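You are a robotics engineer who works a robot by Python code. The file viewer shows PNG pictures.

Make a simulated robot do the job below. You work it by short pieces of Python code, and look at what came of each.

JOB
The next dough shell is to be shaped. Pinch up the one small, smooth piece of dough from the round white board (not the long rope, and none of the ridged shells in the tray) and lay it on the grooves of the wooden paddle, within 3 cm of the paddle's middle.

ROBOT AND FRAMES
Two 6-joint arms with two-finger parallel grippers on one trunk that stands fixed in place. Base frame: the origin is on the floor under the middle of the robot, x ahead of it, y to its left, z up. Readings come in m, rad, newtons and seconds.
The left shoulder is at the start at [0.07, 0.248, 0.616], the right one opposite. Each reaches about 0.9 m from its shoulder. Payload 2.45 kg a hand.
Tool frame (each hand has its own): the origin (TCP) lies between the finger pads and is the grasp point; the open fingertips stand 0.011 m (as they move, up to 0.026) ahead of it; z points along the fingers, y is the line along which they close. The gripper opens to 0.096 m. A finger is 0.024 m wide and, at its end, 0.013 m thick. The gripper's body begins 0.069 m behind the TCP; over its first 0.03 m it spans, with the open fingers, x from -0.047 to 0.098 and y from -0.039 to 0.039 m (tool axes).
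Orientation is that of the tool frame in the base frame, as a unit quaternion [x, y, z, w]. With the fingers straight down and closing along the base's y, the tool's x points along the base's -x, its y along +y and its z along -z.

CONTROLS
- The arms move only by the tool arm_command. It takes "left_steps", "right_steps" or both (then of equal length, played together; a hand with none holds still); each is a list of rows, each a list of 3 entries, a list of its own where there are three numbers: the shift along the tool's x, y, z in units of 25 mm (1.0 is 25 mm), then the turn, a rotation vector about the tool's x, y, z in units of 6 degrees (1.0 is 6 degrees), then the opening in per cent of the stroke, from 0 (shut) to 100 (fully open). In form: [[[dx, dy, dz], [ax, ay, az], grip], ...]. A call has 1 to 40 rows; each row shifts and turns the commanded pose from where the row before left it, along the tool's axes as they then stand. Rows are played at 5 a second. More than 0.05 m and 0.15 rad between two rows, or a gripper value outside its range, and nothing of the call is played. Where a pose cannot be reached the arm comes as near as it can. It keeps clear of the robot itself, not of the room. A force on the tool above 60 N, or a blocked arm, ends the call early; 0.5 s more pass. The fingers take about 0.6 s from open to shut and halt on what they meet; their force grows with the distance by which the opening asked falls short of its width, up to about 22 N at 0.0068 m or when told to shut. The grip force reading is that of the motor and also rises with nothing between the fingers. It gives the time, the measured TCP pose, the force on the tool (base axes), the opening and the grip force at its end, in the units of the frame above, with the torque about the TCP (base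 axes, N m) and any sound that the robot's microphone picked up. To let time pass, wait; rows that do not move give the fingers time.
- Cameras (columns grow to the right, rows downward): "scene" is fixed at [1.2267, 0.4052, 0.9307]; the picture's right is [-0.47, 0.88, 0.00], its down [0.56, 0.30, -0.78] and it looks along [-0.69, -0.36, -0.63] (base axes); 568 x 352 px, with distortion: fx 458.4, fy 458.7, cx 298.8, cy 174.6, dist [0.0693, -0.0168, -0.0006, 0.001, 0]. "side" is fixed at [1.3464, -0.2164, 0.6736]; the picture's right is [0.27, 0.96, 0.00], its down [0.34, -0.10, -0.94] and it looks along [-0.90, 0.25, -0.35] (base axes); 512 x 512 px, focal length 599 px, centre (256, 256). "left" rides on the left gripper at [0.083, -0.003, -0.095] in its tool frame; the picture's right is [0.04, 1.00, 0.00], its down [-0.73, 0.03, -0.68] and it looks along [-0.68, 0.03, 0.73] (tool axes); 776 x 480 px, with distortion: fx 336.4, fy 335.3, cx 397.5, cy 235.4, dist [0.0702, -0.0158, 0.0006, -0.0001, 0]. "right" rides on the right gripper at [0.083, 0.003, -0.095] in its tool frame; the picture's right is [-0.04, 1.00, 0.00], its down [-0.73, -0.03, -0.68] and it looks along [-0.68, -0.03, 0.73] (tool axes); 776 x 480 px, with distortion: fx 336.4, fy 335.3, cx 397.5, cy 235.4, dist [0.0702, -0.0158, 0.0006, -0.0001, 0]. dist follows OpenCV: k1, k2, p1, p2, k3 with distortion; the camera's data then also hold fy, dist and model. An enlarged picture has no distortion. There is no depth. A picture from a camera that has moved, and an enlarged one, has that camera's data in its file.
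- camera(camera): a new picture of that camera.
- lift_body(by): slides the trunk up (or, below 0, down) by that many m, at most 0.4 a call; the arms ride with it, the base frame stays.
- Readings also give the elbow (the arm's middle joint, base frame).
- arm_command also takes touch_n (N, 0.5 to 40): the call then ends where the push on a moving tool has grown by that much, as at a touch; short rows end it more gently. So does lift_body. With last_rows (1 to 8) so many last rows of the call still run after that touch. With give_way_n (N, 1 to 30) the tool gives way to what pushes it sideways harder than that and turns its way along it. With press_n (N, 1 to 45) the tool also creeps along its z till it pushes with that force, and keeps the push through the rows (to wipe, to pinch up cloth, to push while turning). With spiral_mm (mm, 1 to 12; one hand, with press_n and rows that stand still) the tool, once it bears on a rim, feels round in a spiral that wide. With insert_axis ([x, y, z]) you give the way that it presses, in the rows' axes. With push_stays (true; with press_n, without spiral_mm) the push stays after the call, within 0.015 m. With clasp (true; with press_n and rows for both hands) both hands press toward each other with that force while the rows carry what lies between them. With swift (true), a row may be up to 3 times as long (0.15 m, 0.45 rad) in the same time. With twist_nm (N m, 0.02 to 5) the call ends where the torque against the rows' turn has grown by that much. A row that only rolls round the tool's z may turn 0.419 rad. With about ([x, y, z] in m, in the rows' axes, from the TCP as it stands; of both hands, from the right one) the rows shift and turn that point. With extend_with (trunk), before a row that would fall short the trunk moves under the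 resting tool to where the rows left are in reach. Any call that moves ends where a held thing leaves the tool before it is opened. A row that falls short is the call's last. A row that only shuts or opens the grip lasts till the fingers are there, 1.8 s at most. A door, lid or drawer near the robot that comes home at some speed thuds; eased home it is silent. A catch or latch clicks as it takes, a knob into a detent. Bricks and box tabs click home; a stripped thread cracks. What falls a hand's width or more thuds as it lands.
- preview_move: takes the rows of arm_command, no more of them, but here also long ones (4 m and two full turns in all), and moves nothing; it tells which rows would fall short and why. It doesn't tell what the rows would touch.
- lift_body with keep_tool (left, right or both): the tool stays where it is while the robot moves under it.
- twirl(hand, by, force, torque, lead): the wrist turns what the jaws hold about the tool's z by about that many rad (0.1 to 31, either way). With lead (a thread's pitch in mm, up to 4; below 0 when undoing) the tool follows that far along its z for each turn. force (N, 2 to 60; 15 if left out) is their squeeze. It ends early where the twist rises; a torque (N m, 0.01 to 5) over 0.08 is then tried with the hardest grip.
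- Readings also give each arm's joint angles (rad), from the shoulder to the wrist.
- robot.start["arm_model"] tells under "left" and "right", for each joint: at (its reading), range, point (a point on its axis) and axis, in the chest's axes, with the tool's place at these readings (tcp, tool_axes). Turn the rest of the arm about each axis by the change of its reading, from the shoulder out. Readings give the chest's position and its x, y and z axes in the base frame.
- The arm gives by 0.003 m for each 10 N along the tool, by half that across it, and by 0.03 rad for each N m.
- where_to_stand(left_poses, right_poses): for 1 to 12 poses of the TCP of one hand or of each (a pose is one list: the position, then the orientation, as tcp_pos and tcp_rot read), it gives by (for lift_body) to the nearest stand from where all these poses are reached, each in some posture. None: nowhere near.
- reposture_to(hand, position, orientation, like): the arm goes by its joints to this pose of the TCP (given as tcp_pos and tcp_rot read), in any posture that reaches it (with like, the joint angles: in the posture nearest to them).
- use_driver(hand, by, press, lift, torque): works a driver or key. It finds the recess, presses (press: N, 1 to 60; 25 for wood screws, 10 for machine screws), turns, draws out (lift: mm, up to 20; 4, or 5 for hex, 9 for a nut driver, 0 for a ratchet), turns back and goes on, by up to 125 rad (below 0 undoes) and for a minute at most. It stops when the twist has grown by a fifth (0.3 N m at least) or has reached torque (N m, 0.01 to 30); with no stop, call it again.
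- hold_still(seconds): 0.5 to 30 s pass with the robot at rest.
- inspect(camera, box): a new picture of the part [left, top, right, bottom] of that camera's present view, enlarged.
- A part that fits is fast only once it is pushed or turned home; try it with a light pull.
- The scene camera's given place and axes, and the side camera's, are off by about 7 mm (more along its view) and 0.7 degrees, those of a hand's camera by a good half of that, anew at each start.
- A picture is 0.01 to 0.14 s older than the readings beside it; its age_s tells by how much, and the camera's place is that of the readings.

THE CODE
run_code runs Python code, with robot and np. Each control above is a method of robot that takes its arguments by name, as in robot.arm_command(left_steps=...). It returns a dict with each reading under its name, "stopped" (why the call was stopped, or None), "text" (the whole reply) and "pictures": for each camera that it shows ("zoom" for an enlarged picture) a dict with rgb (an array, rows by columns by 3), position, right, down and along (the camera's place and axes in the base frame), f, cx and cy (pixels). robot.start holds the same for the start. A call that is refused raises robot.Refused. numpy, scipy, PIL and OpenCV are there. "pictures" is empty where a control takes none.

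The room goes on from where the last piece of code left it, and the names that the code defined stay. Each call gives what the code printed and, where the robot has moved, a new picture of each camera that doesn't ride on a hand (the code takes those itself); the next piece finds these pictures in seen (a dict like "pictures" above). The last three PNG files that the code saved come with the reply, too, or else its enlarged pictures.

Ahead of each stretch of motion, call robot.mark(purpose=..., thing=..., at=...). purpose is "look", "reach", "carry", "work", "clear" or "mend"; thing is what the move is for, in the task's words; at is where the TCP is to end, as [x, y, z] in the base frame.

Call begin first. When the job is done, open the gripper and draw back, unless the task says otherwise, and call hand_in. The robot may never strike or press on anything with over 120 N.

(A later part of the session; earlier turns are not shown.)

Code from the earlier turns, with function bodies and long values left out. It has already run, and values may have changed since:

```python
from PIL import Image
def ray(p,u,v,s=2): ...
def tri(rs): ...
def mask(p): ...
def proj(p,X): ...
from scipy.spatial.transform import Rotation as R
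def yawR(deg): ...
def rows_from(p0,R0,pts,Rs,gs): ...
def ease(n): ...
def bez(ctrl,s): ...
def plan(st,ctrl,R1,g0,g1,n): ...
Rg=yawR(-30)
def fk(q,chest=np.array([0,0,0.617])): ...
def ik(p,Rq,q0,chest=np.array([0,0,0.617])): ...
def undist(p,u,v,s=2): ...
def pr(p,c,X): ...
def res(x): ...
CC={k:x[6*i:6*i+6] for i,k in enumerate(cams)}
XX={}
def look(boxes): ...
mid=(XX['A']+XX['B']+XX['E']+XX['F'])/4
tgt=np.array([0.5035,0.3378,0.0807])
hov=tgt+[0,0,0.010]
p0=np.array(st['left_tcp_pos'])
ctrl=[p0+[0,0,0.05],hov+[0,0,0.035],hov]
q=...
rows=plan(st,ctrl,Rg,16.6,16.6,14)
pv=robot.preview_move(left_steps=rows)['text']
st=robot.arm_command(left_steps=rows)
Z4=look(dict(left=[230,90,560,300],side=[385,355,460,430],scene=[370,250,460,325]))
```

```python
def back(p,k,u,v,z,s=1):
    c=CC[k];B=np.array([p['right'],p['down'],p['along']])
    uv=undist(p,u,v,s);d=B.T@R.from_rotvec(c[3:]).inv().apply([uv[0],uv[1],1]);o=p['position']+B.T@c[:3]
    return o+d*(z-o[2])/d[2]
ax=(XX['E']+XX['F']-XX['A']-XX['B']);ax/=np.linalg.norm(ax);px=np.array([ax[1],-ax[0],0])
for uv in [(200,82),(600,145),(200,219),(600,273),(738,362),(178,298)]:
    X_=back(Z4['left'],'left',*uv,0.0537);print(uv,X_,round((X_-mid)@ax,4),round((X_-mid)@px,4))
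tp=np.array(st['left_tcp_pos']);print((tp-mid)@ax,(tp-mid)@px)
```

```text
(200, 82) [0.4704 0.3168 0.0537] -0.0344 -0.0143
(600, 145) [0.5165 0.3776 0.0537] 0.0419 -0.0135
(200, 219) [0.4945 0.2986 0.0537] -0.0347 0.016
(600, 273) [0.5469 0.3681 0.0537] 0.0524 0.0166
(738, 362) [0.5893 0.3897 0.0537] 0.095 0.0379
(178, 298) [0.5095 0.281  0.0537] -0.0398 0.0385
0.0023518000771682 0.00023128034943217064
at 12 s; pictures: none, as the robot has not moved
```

```python
rows=plan(st,[[0.504,0.3375,0.0802]],Rg,16.6,16.6,4)
st=robot.arm_command(left_steps=rows,touch_n=3)
print(st['stopped']);print({k:v for k,v in st.items() if k.startswith('left')})
Z5=look(dict(left=[290,130,500,270],side=[395,360,445,410]))
```

```text
stopped in row 4 (left hand): the force on the tool changed by as much as was asked; the commanded pose now lies on the row's line, as far along as the tool got
{'left_tcp_pos': [0.5037, 0.3368, 0.0798], 'left_tcp_rot': [0.259, 0.966, -0.001, -0.001], 'left_contact_force': [-0.9, 0.0, 1.0], 'left_moment': [0.04, -0.01, 0.0], 'left_opening': 0.0143, 'left_grip_force': 0.1, 'left_joint angles': [1.583, 0.204, 0.0, 1.466, -0.002, -0.12, -0.726], 'left_elbow': [0.4391, 0.3235, 0.592], "left joints allow a turn about the tool's z of": [2.269, -3.84]}
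at 14 s; pictures: scene, side, left.png, side.png
```

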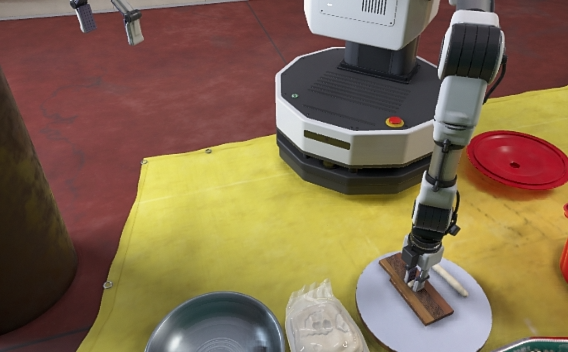

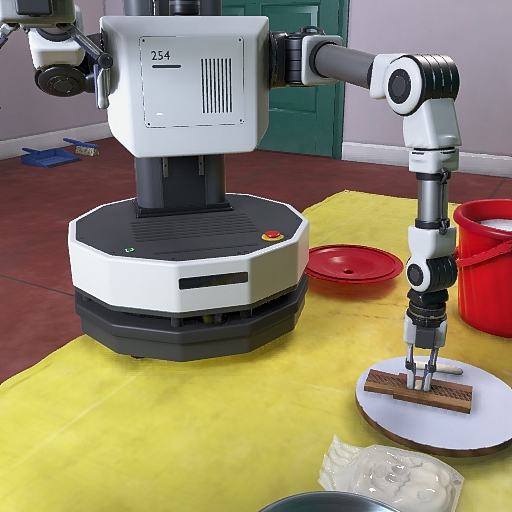

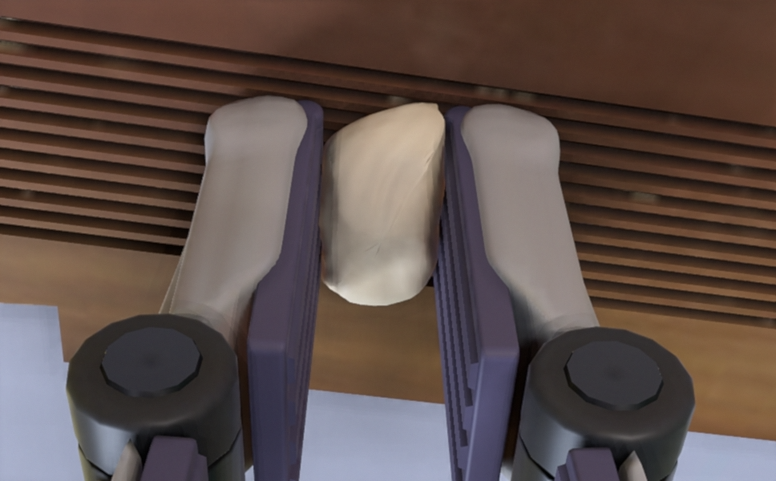

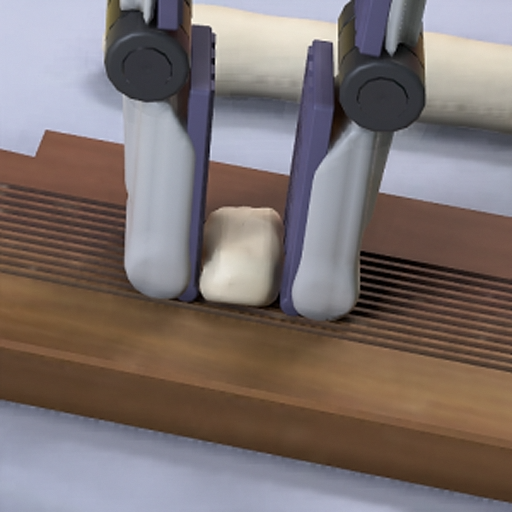

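```python
robot.mark(purpose='clear',thing='small smooth piece of dough',at=[0.504,0.337,0.19])
st=robot.arm_command(left_steps=[[[0,0,-0.03],[0,0,0],24],[[0,0,-0.03],[0,0,0],36],[[0,0,-0.06],[0,0,0],50]])
print(st['stopped']);print({k:v for k,v in st.items() if k.startswith('left')})
Z6=look(dict(left=[290,130,500,270],side=[395,360,445,410]))
up=np.array([0.51,0.334,0.19])
q=np.array(st['left_joint angles'])
for s_ in ease(8):
    p=bez([st['left_tcp_pos'],up],s_);q,e=ik(p,Rg,q);print(p,q)
rows=plan(st,[up],Rg,50,100,8)
print(robot.preview_move(left_steps=rows)['text'])
```

```text
None
{'left_tcp_pos': [0.5026, 0.3381, 0.0834], 'left_tcp_rot': [0.258, 0.966, -0.002, 0.002], 'left_contact_force': [0.2, 0.8, 0.0], 'left_moment': [-0.01, -0.05, -0.01], 'left_opening': 0.0486, 'left_grip_force': 0.2, 'left_joint angles': [1.593, 0.209, 0.0, 1.482, 0.021, -0.108, -0.754], 'left_elbow': [0.4386, 0.3268, 0.5936], "left joints allow a turn about the tool's z of": [2.269, -3.84]}
[0.5029 0.3379 0.0875] [ 1.6159  0.2101  0.      1.5047 -0.1019 -0.1095 -0.6321]
[0.5037 0.3375 0.099 ] [ 1.6469  0.2135  0.      1.5337 -0.1607 -0.1116 -0.5767]
[0.5049 0.3368 0.1163] [ 1.6931  0.2186  0.      1.5747 -0.2422 -0.1176 -0.4999]
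[0.5063 0.336  0.1367] [ 1.747   0.2243  0.      1.6193 -0.3226 -0.1286 -0.4243]
[0.5077 0.3353 0.1571] [ 1.8005  0.2297  0.      1.6601 -0.3835 -0.1436 -0.3676]
[0.5089 0.3346 0.1744] [ 1.8456  0.2341  0.      1.6918 -0.4204 -0.1589 -0.3335]
[0.5097 0.3342 0.1859] [ 1.8755  0.2368  0.      1.7115 -0.4385 -0.1705 -0.317 ]
[0.51  0.334 0.19 ] [ 1.886   0.2377  0.      1.7182 -0.4437 -0.1748 -0.3123]
every row is in reach
at 15 s; pictures: scene, side, left.png, side.png
```

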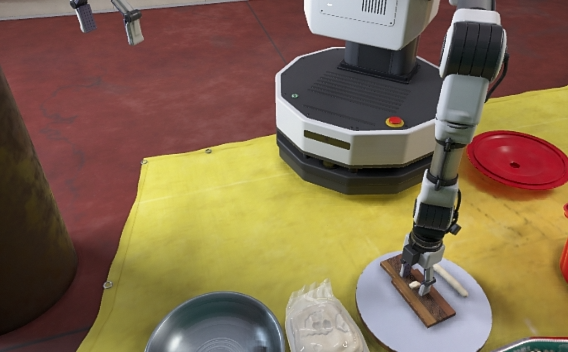

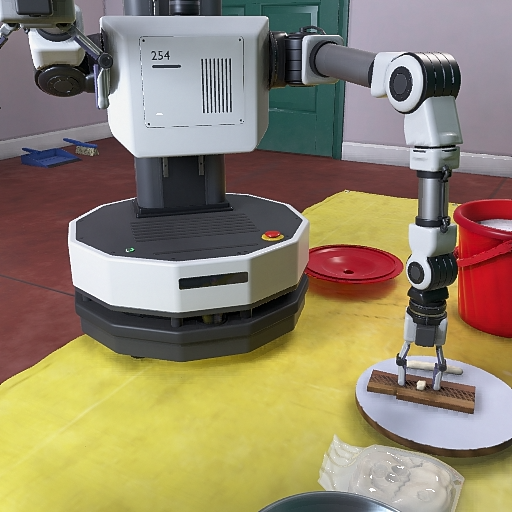

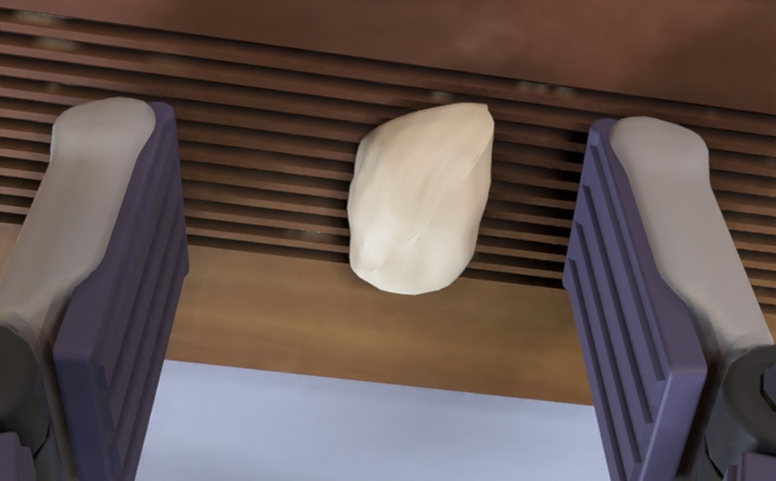

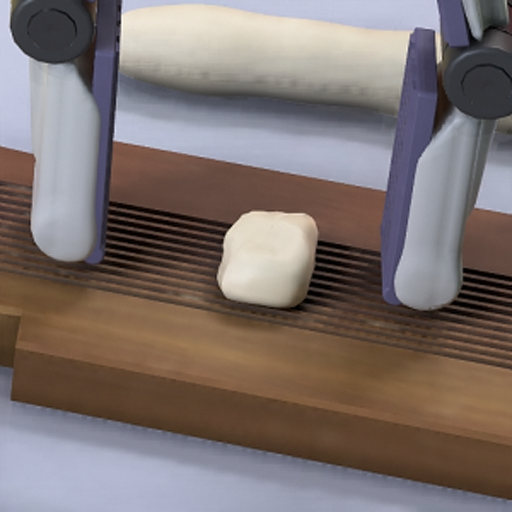

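```python
st=robot.arm_command(left_steps=rows)
print(st['stopped']);print({k:v for k,v in st.items() if k.startswith('left')})
Z7={}
Z7['scene']=robot.inspect(camera='scene',box=[365,245,470,335])['pictures']['zoom']
Z7['side']=robot.inspect(camera='side',box=[358,345,478,445])['pictures']['zoom']
Z7['left']=robot.camera(camera='left')['pictures']['left']
for k,v in Z7.items():
    im=Image.fromarray(v['rgb']); im=im.resize((im.width*2,im.height*2),Image.LANCZOS); im.save(k+'.png')
```

```text
None
{'left_tcp_pos': [0.5106, 0.3345, 0.1896], 'left_tcp_rot': [0.259, 0.966, 0.002, 0.0], 'left_contact_force': [0.0, 0.6, -0.8], 'left_moment': [-0.02, -0.01, 0.02], 'left_opening': 0.0935, 'left_grip_force': 0.1, 'left_joint angles': [1.874, 0.239, 0.0, 1.707, -0.424, -0.176, -0.333], 'left_elbow': [0.427, 0.3397, 0.694], "left joints allow a turn about the tool's z of": [2.618, -3.316]}
at 17 s; pictures: scene, side, scene.png, side.png, left.png
```

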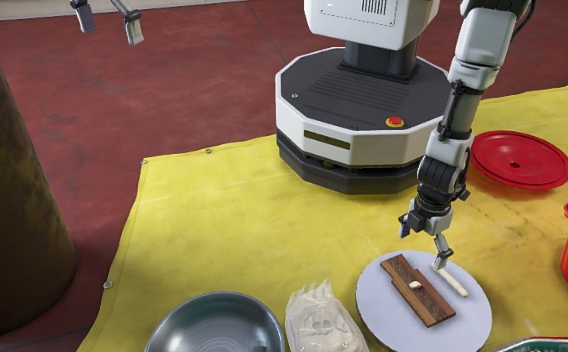

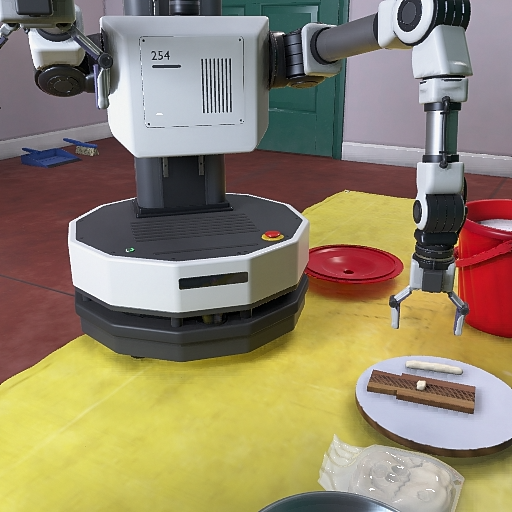

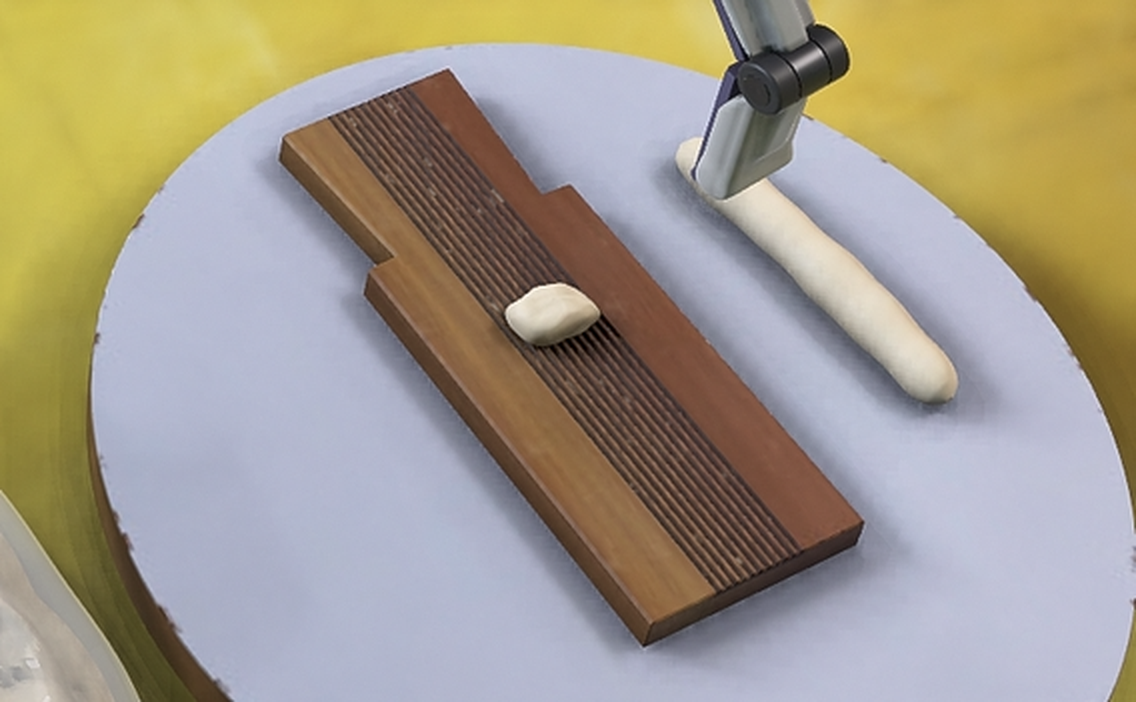

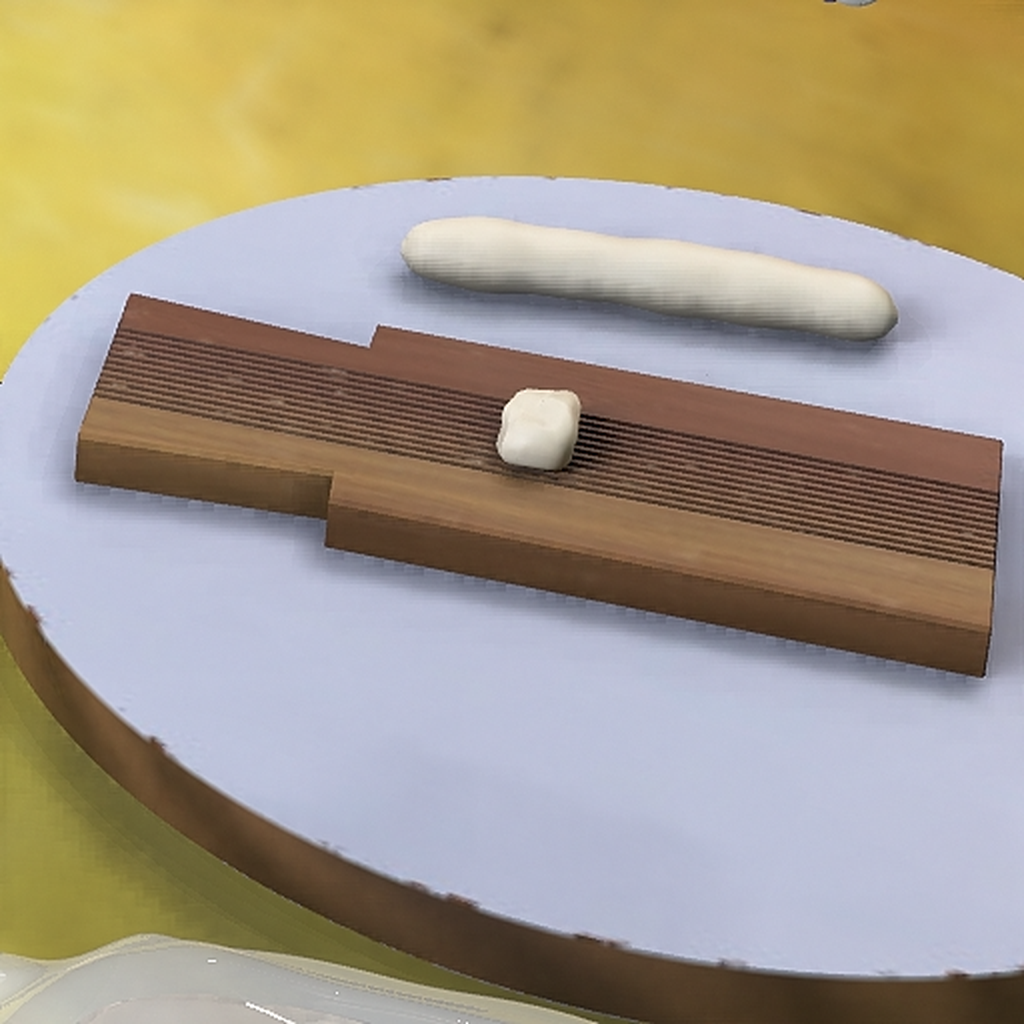

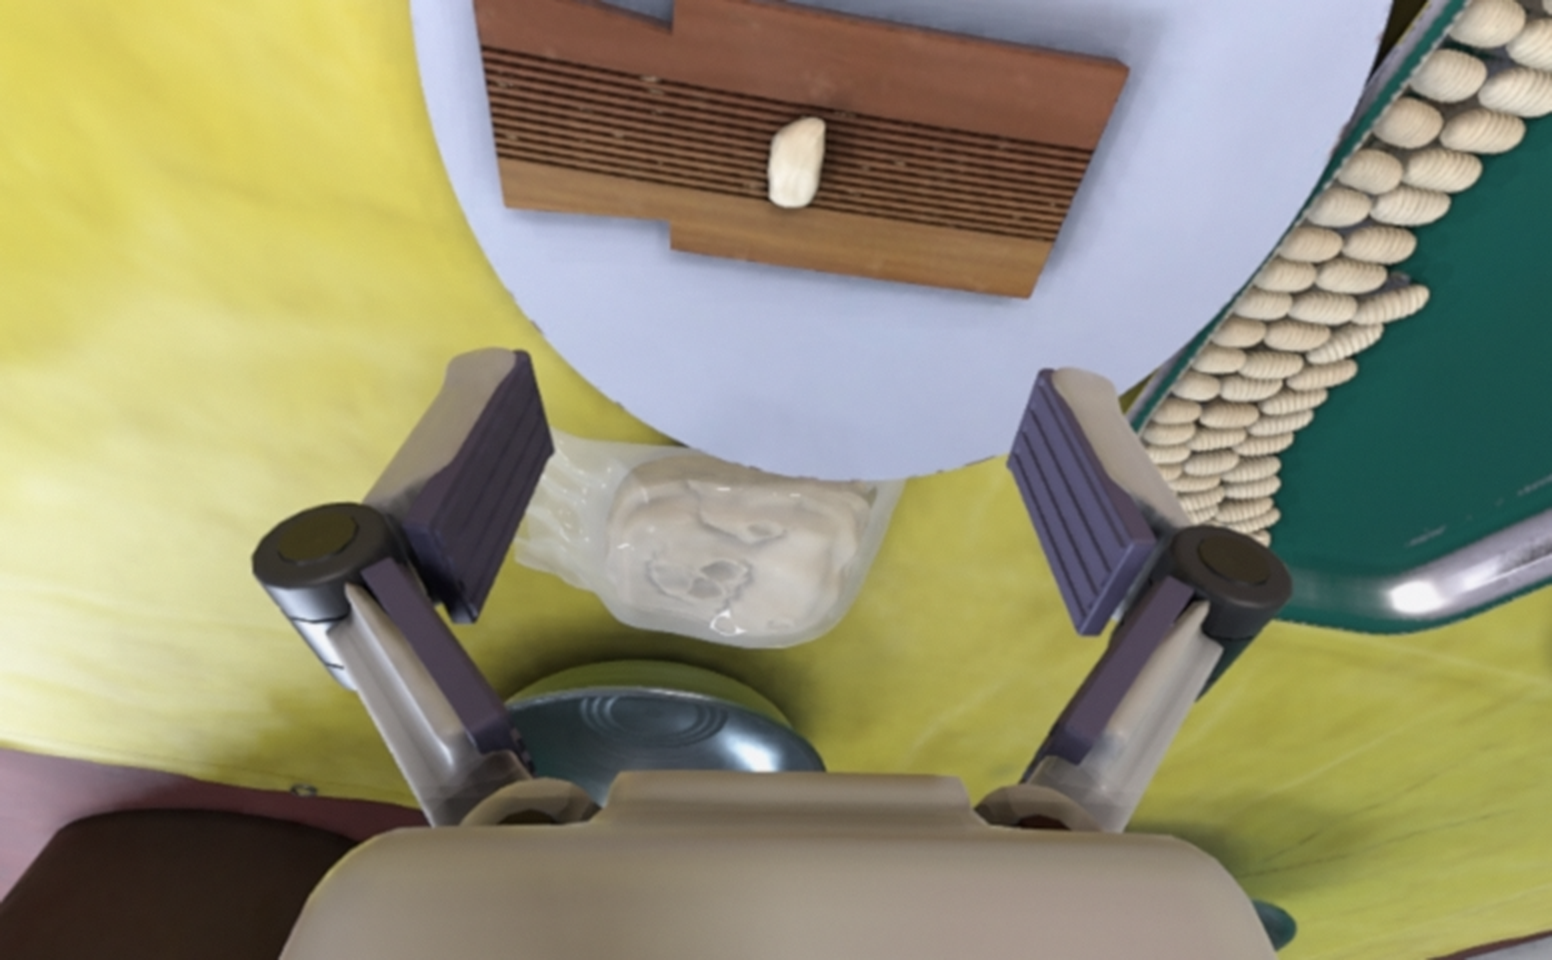

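```python
def cray(p,k,u,v,s=2):
    c=CC[k];B=np.array([p['right'],p['down'],p['along']])
    uv=undist(p,u,v,s);d=B.T@R.from_rotvec(c[3:]).inv().apply([uv[0],uv[1],1])
    return p['position']+B.T@c[:3],d/np.linalg.norm(d)
Q={'A':dict(scene=(449,69),side=(130,294)),'B':dict(scene=(283,137),side=(79,437)),'E':dict(scene=(864,521),side=(1003,441)),'F':dict(scene=(651,624),side=(991,631)),'d':dict(scene=(552,314),side=(538,430),left=(797,163))}
W={n_:tri([cray(Z7[k],k,*uv) for k,uv in d.items()])[0] for n_,d in Q.items()}
m2=(W['A']+W['B']+W['E']+W['F'])/4
print(W,m2,'paddle shift',m2-mid,'dough-mid',W['d']-m2,np.linalg.norm((W['d']-m2)[:2]))
```

```text
{'A': array([0.4241, 0.283 , 0.054 ]), 'B': array([0.4755, 0.2458, 0.0543]), 'E': array([0.5311, 0.4388, 0.0544]), 'F': array([0.5917, 0.3944, 0.0544]), 'd': array([0.5066, 0.3398, 0.0592])} [0.5056 0.3405 0.0543] paddle shift [0.0033 0.0046 0.0006] dough-mid [ 0.001  -0.0007  0.005 ] 0.0012126490970570643
at 17 s; pictures: none, as the robot has not moved
```

Request:
hand_in()

```text
Handed in.
```

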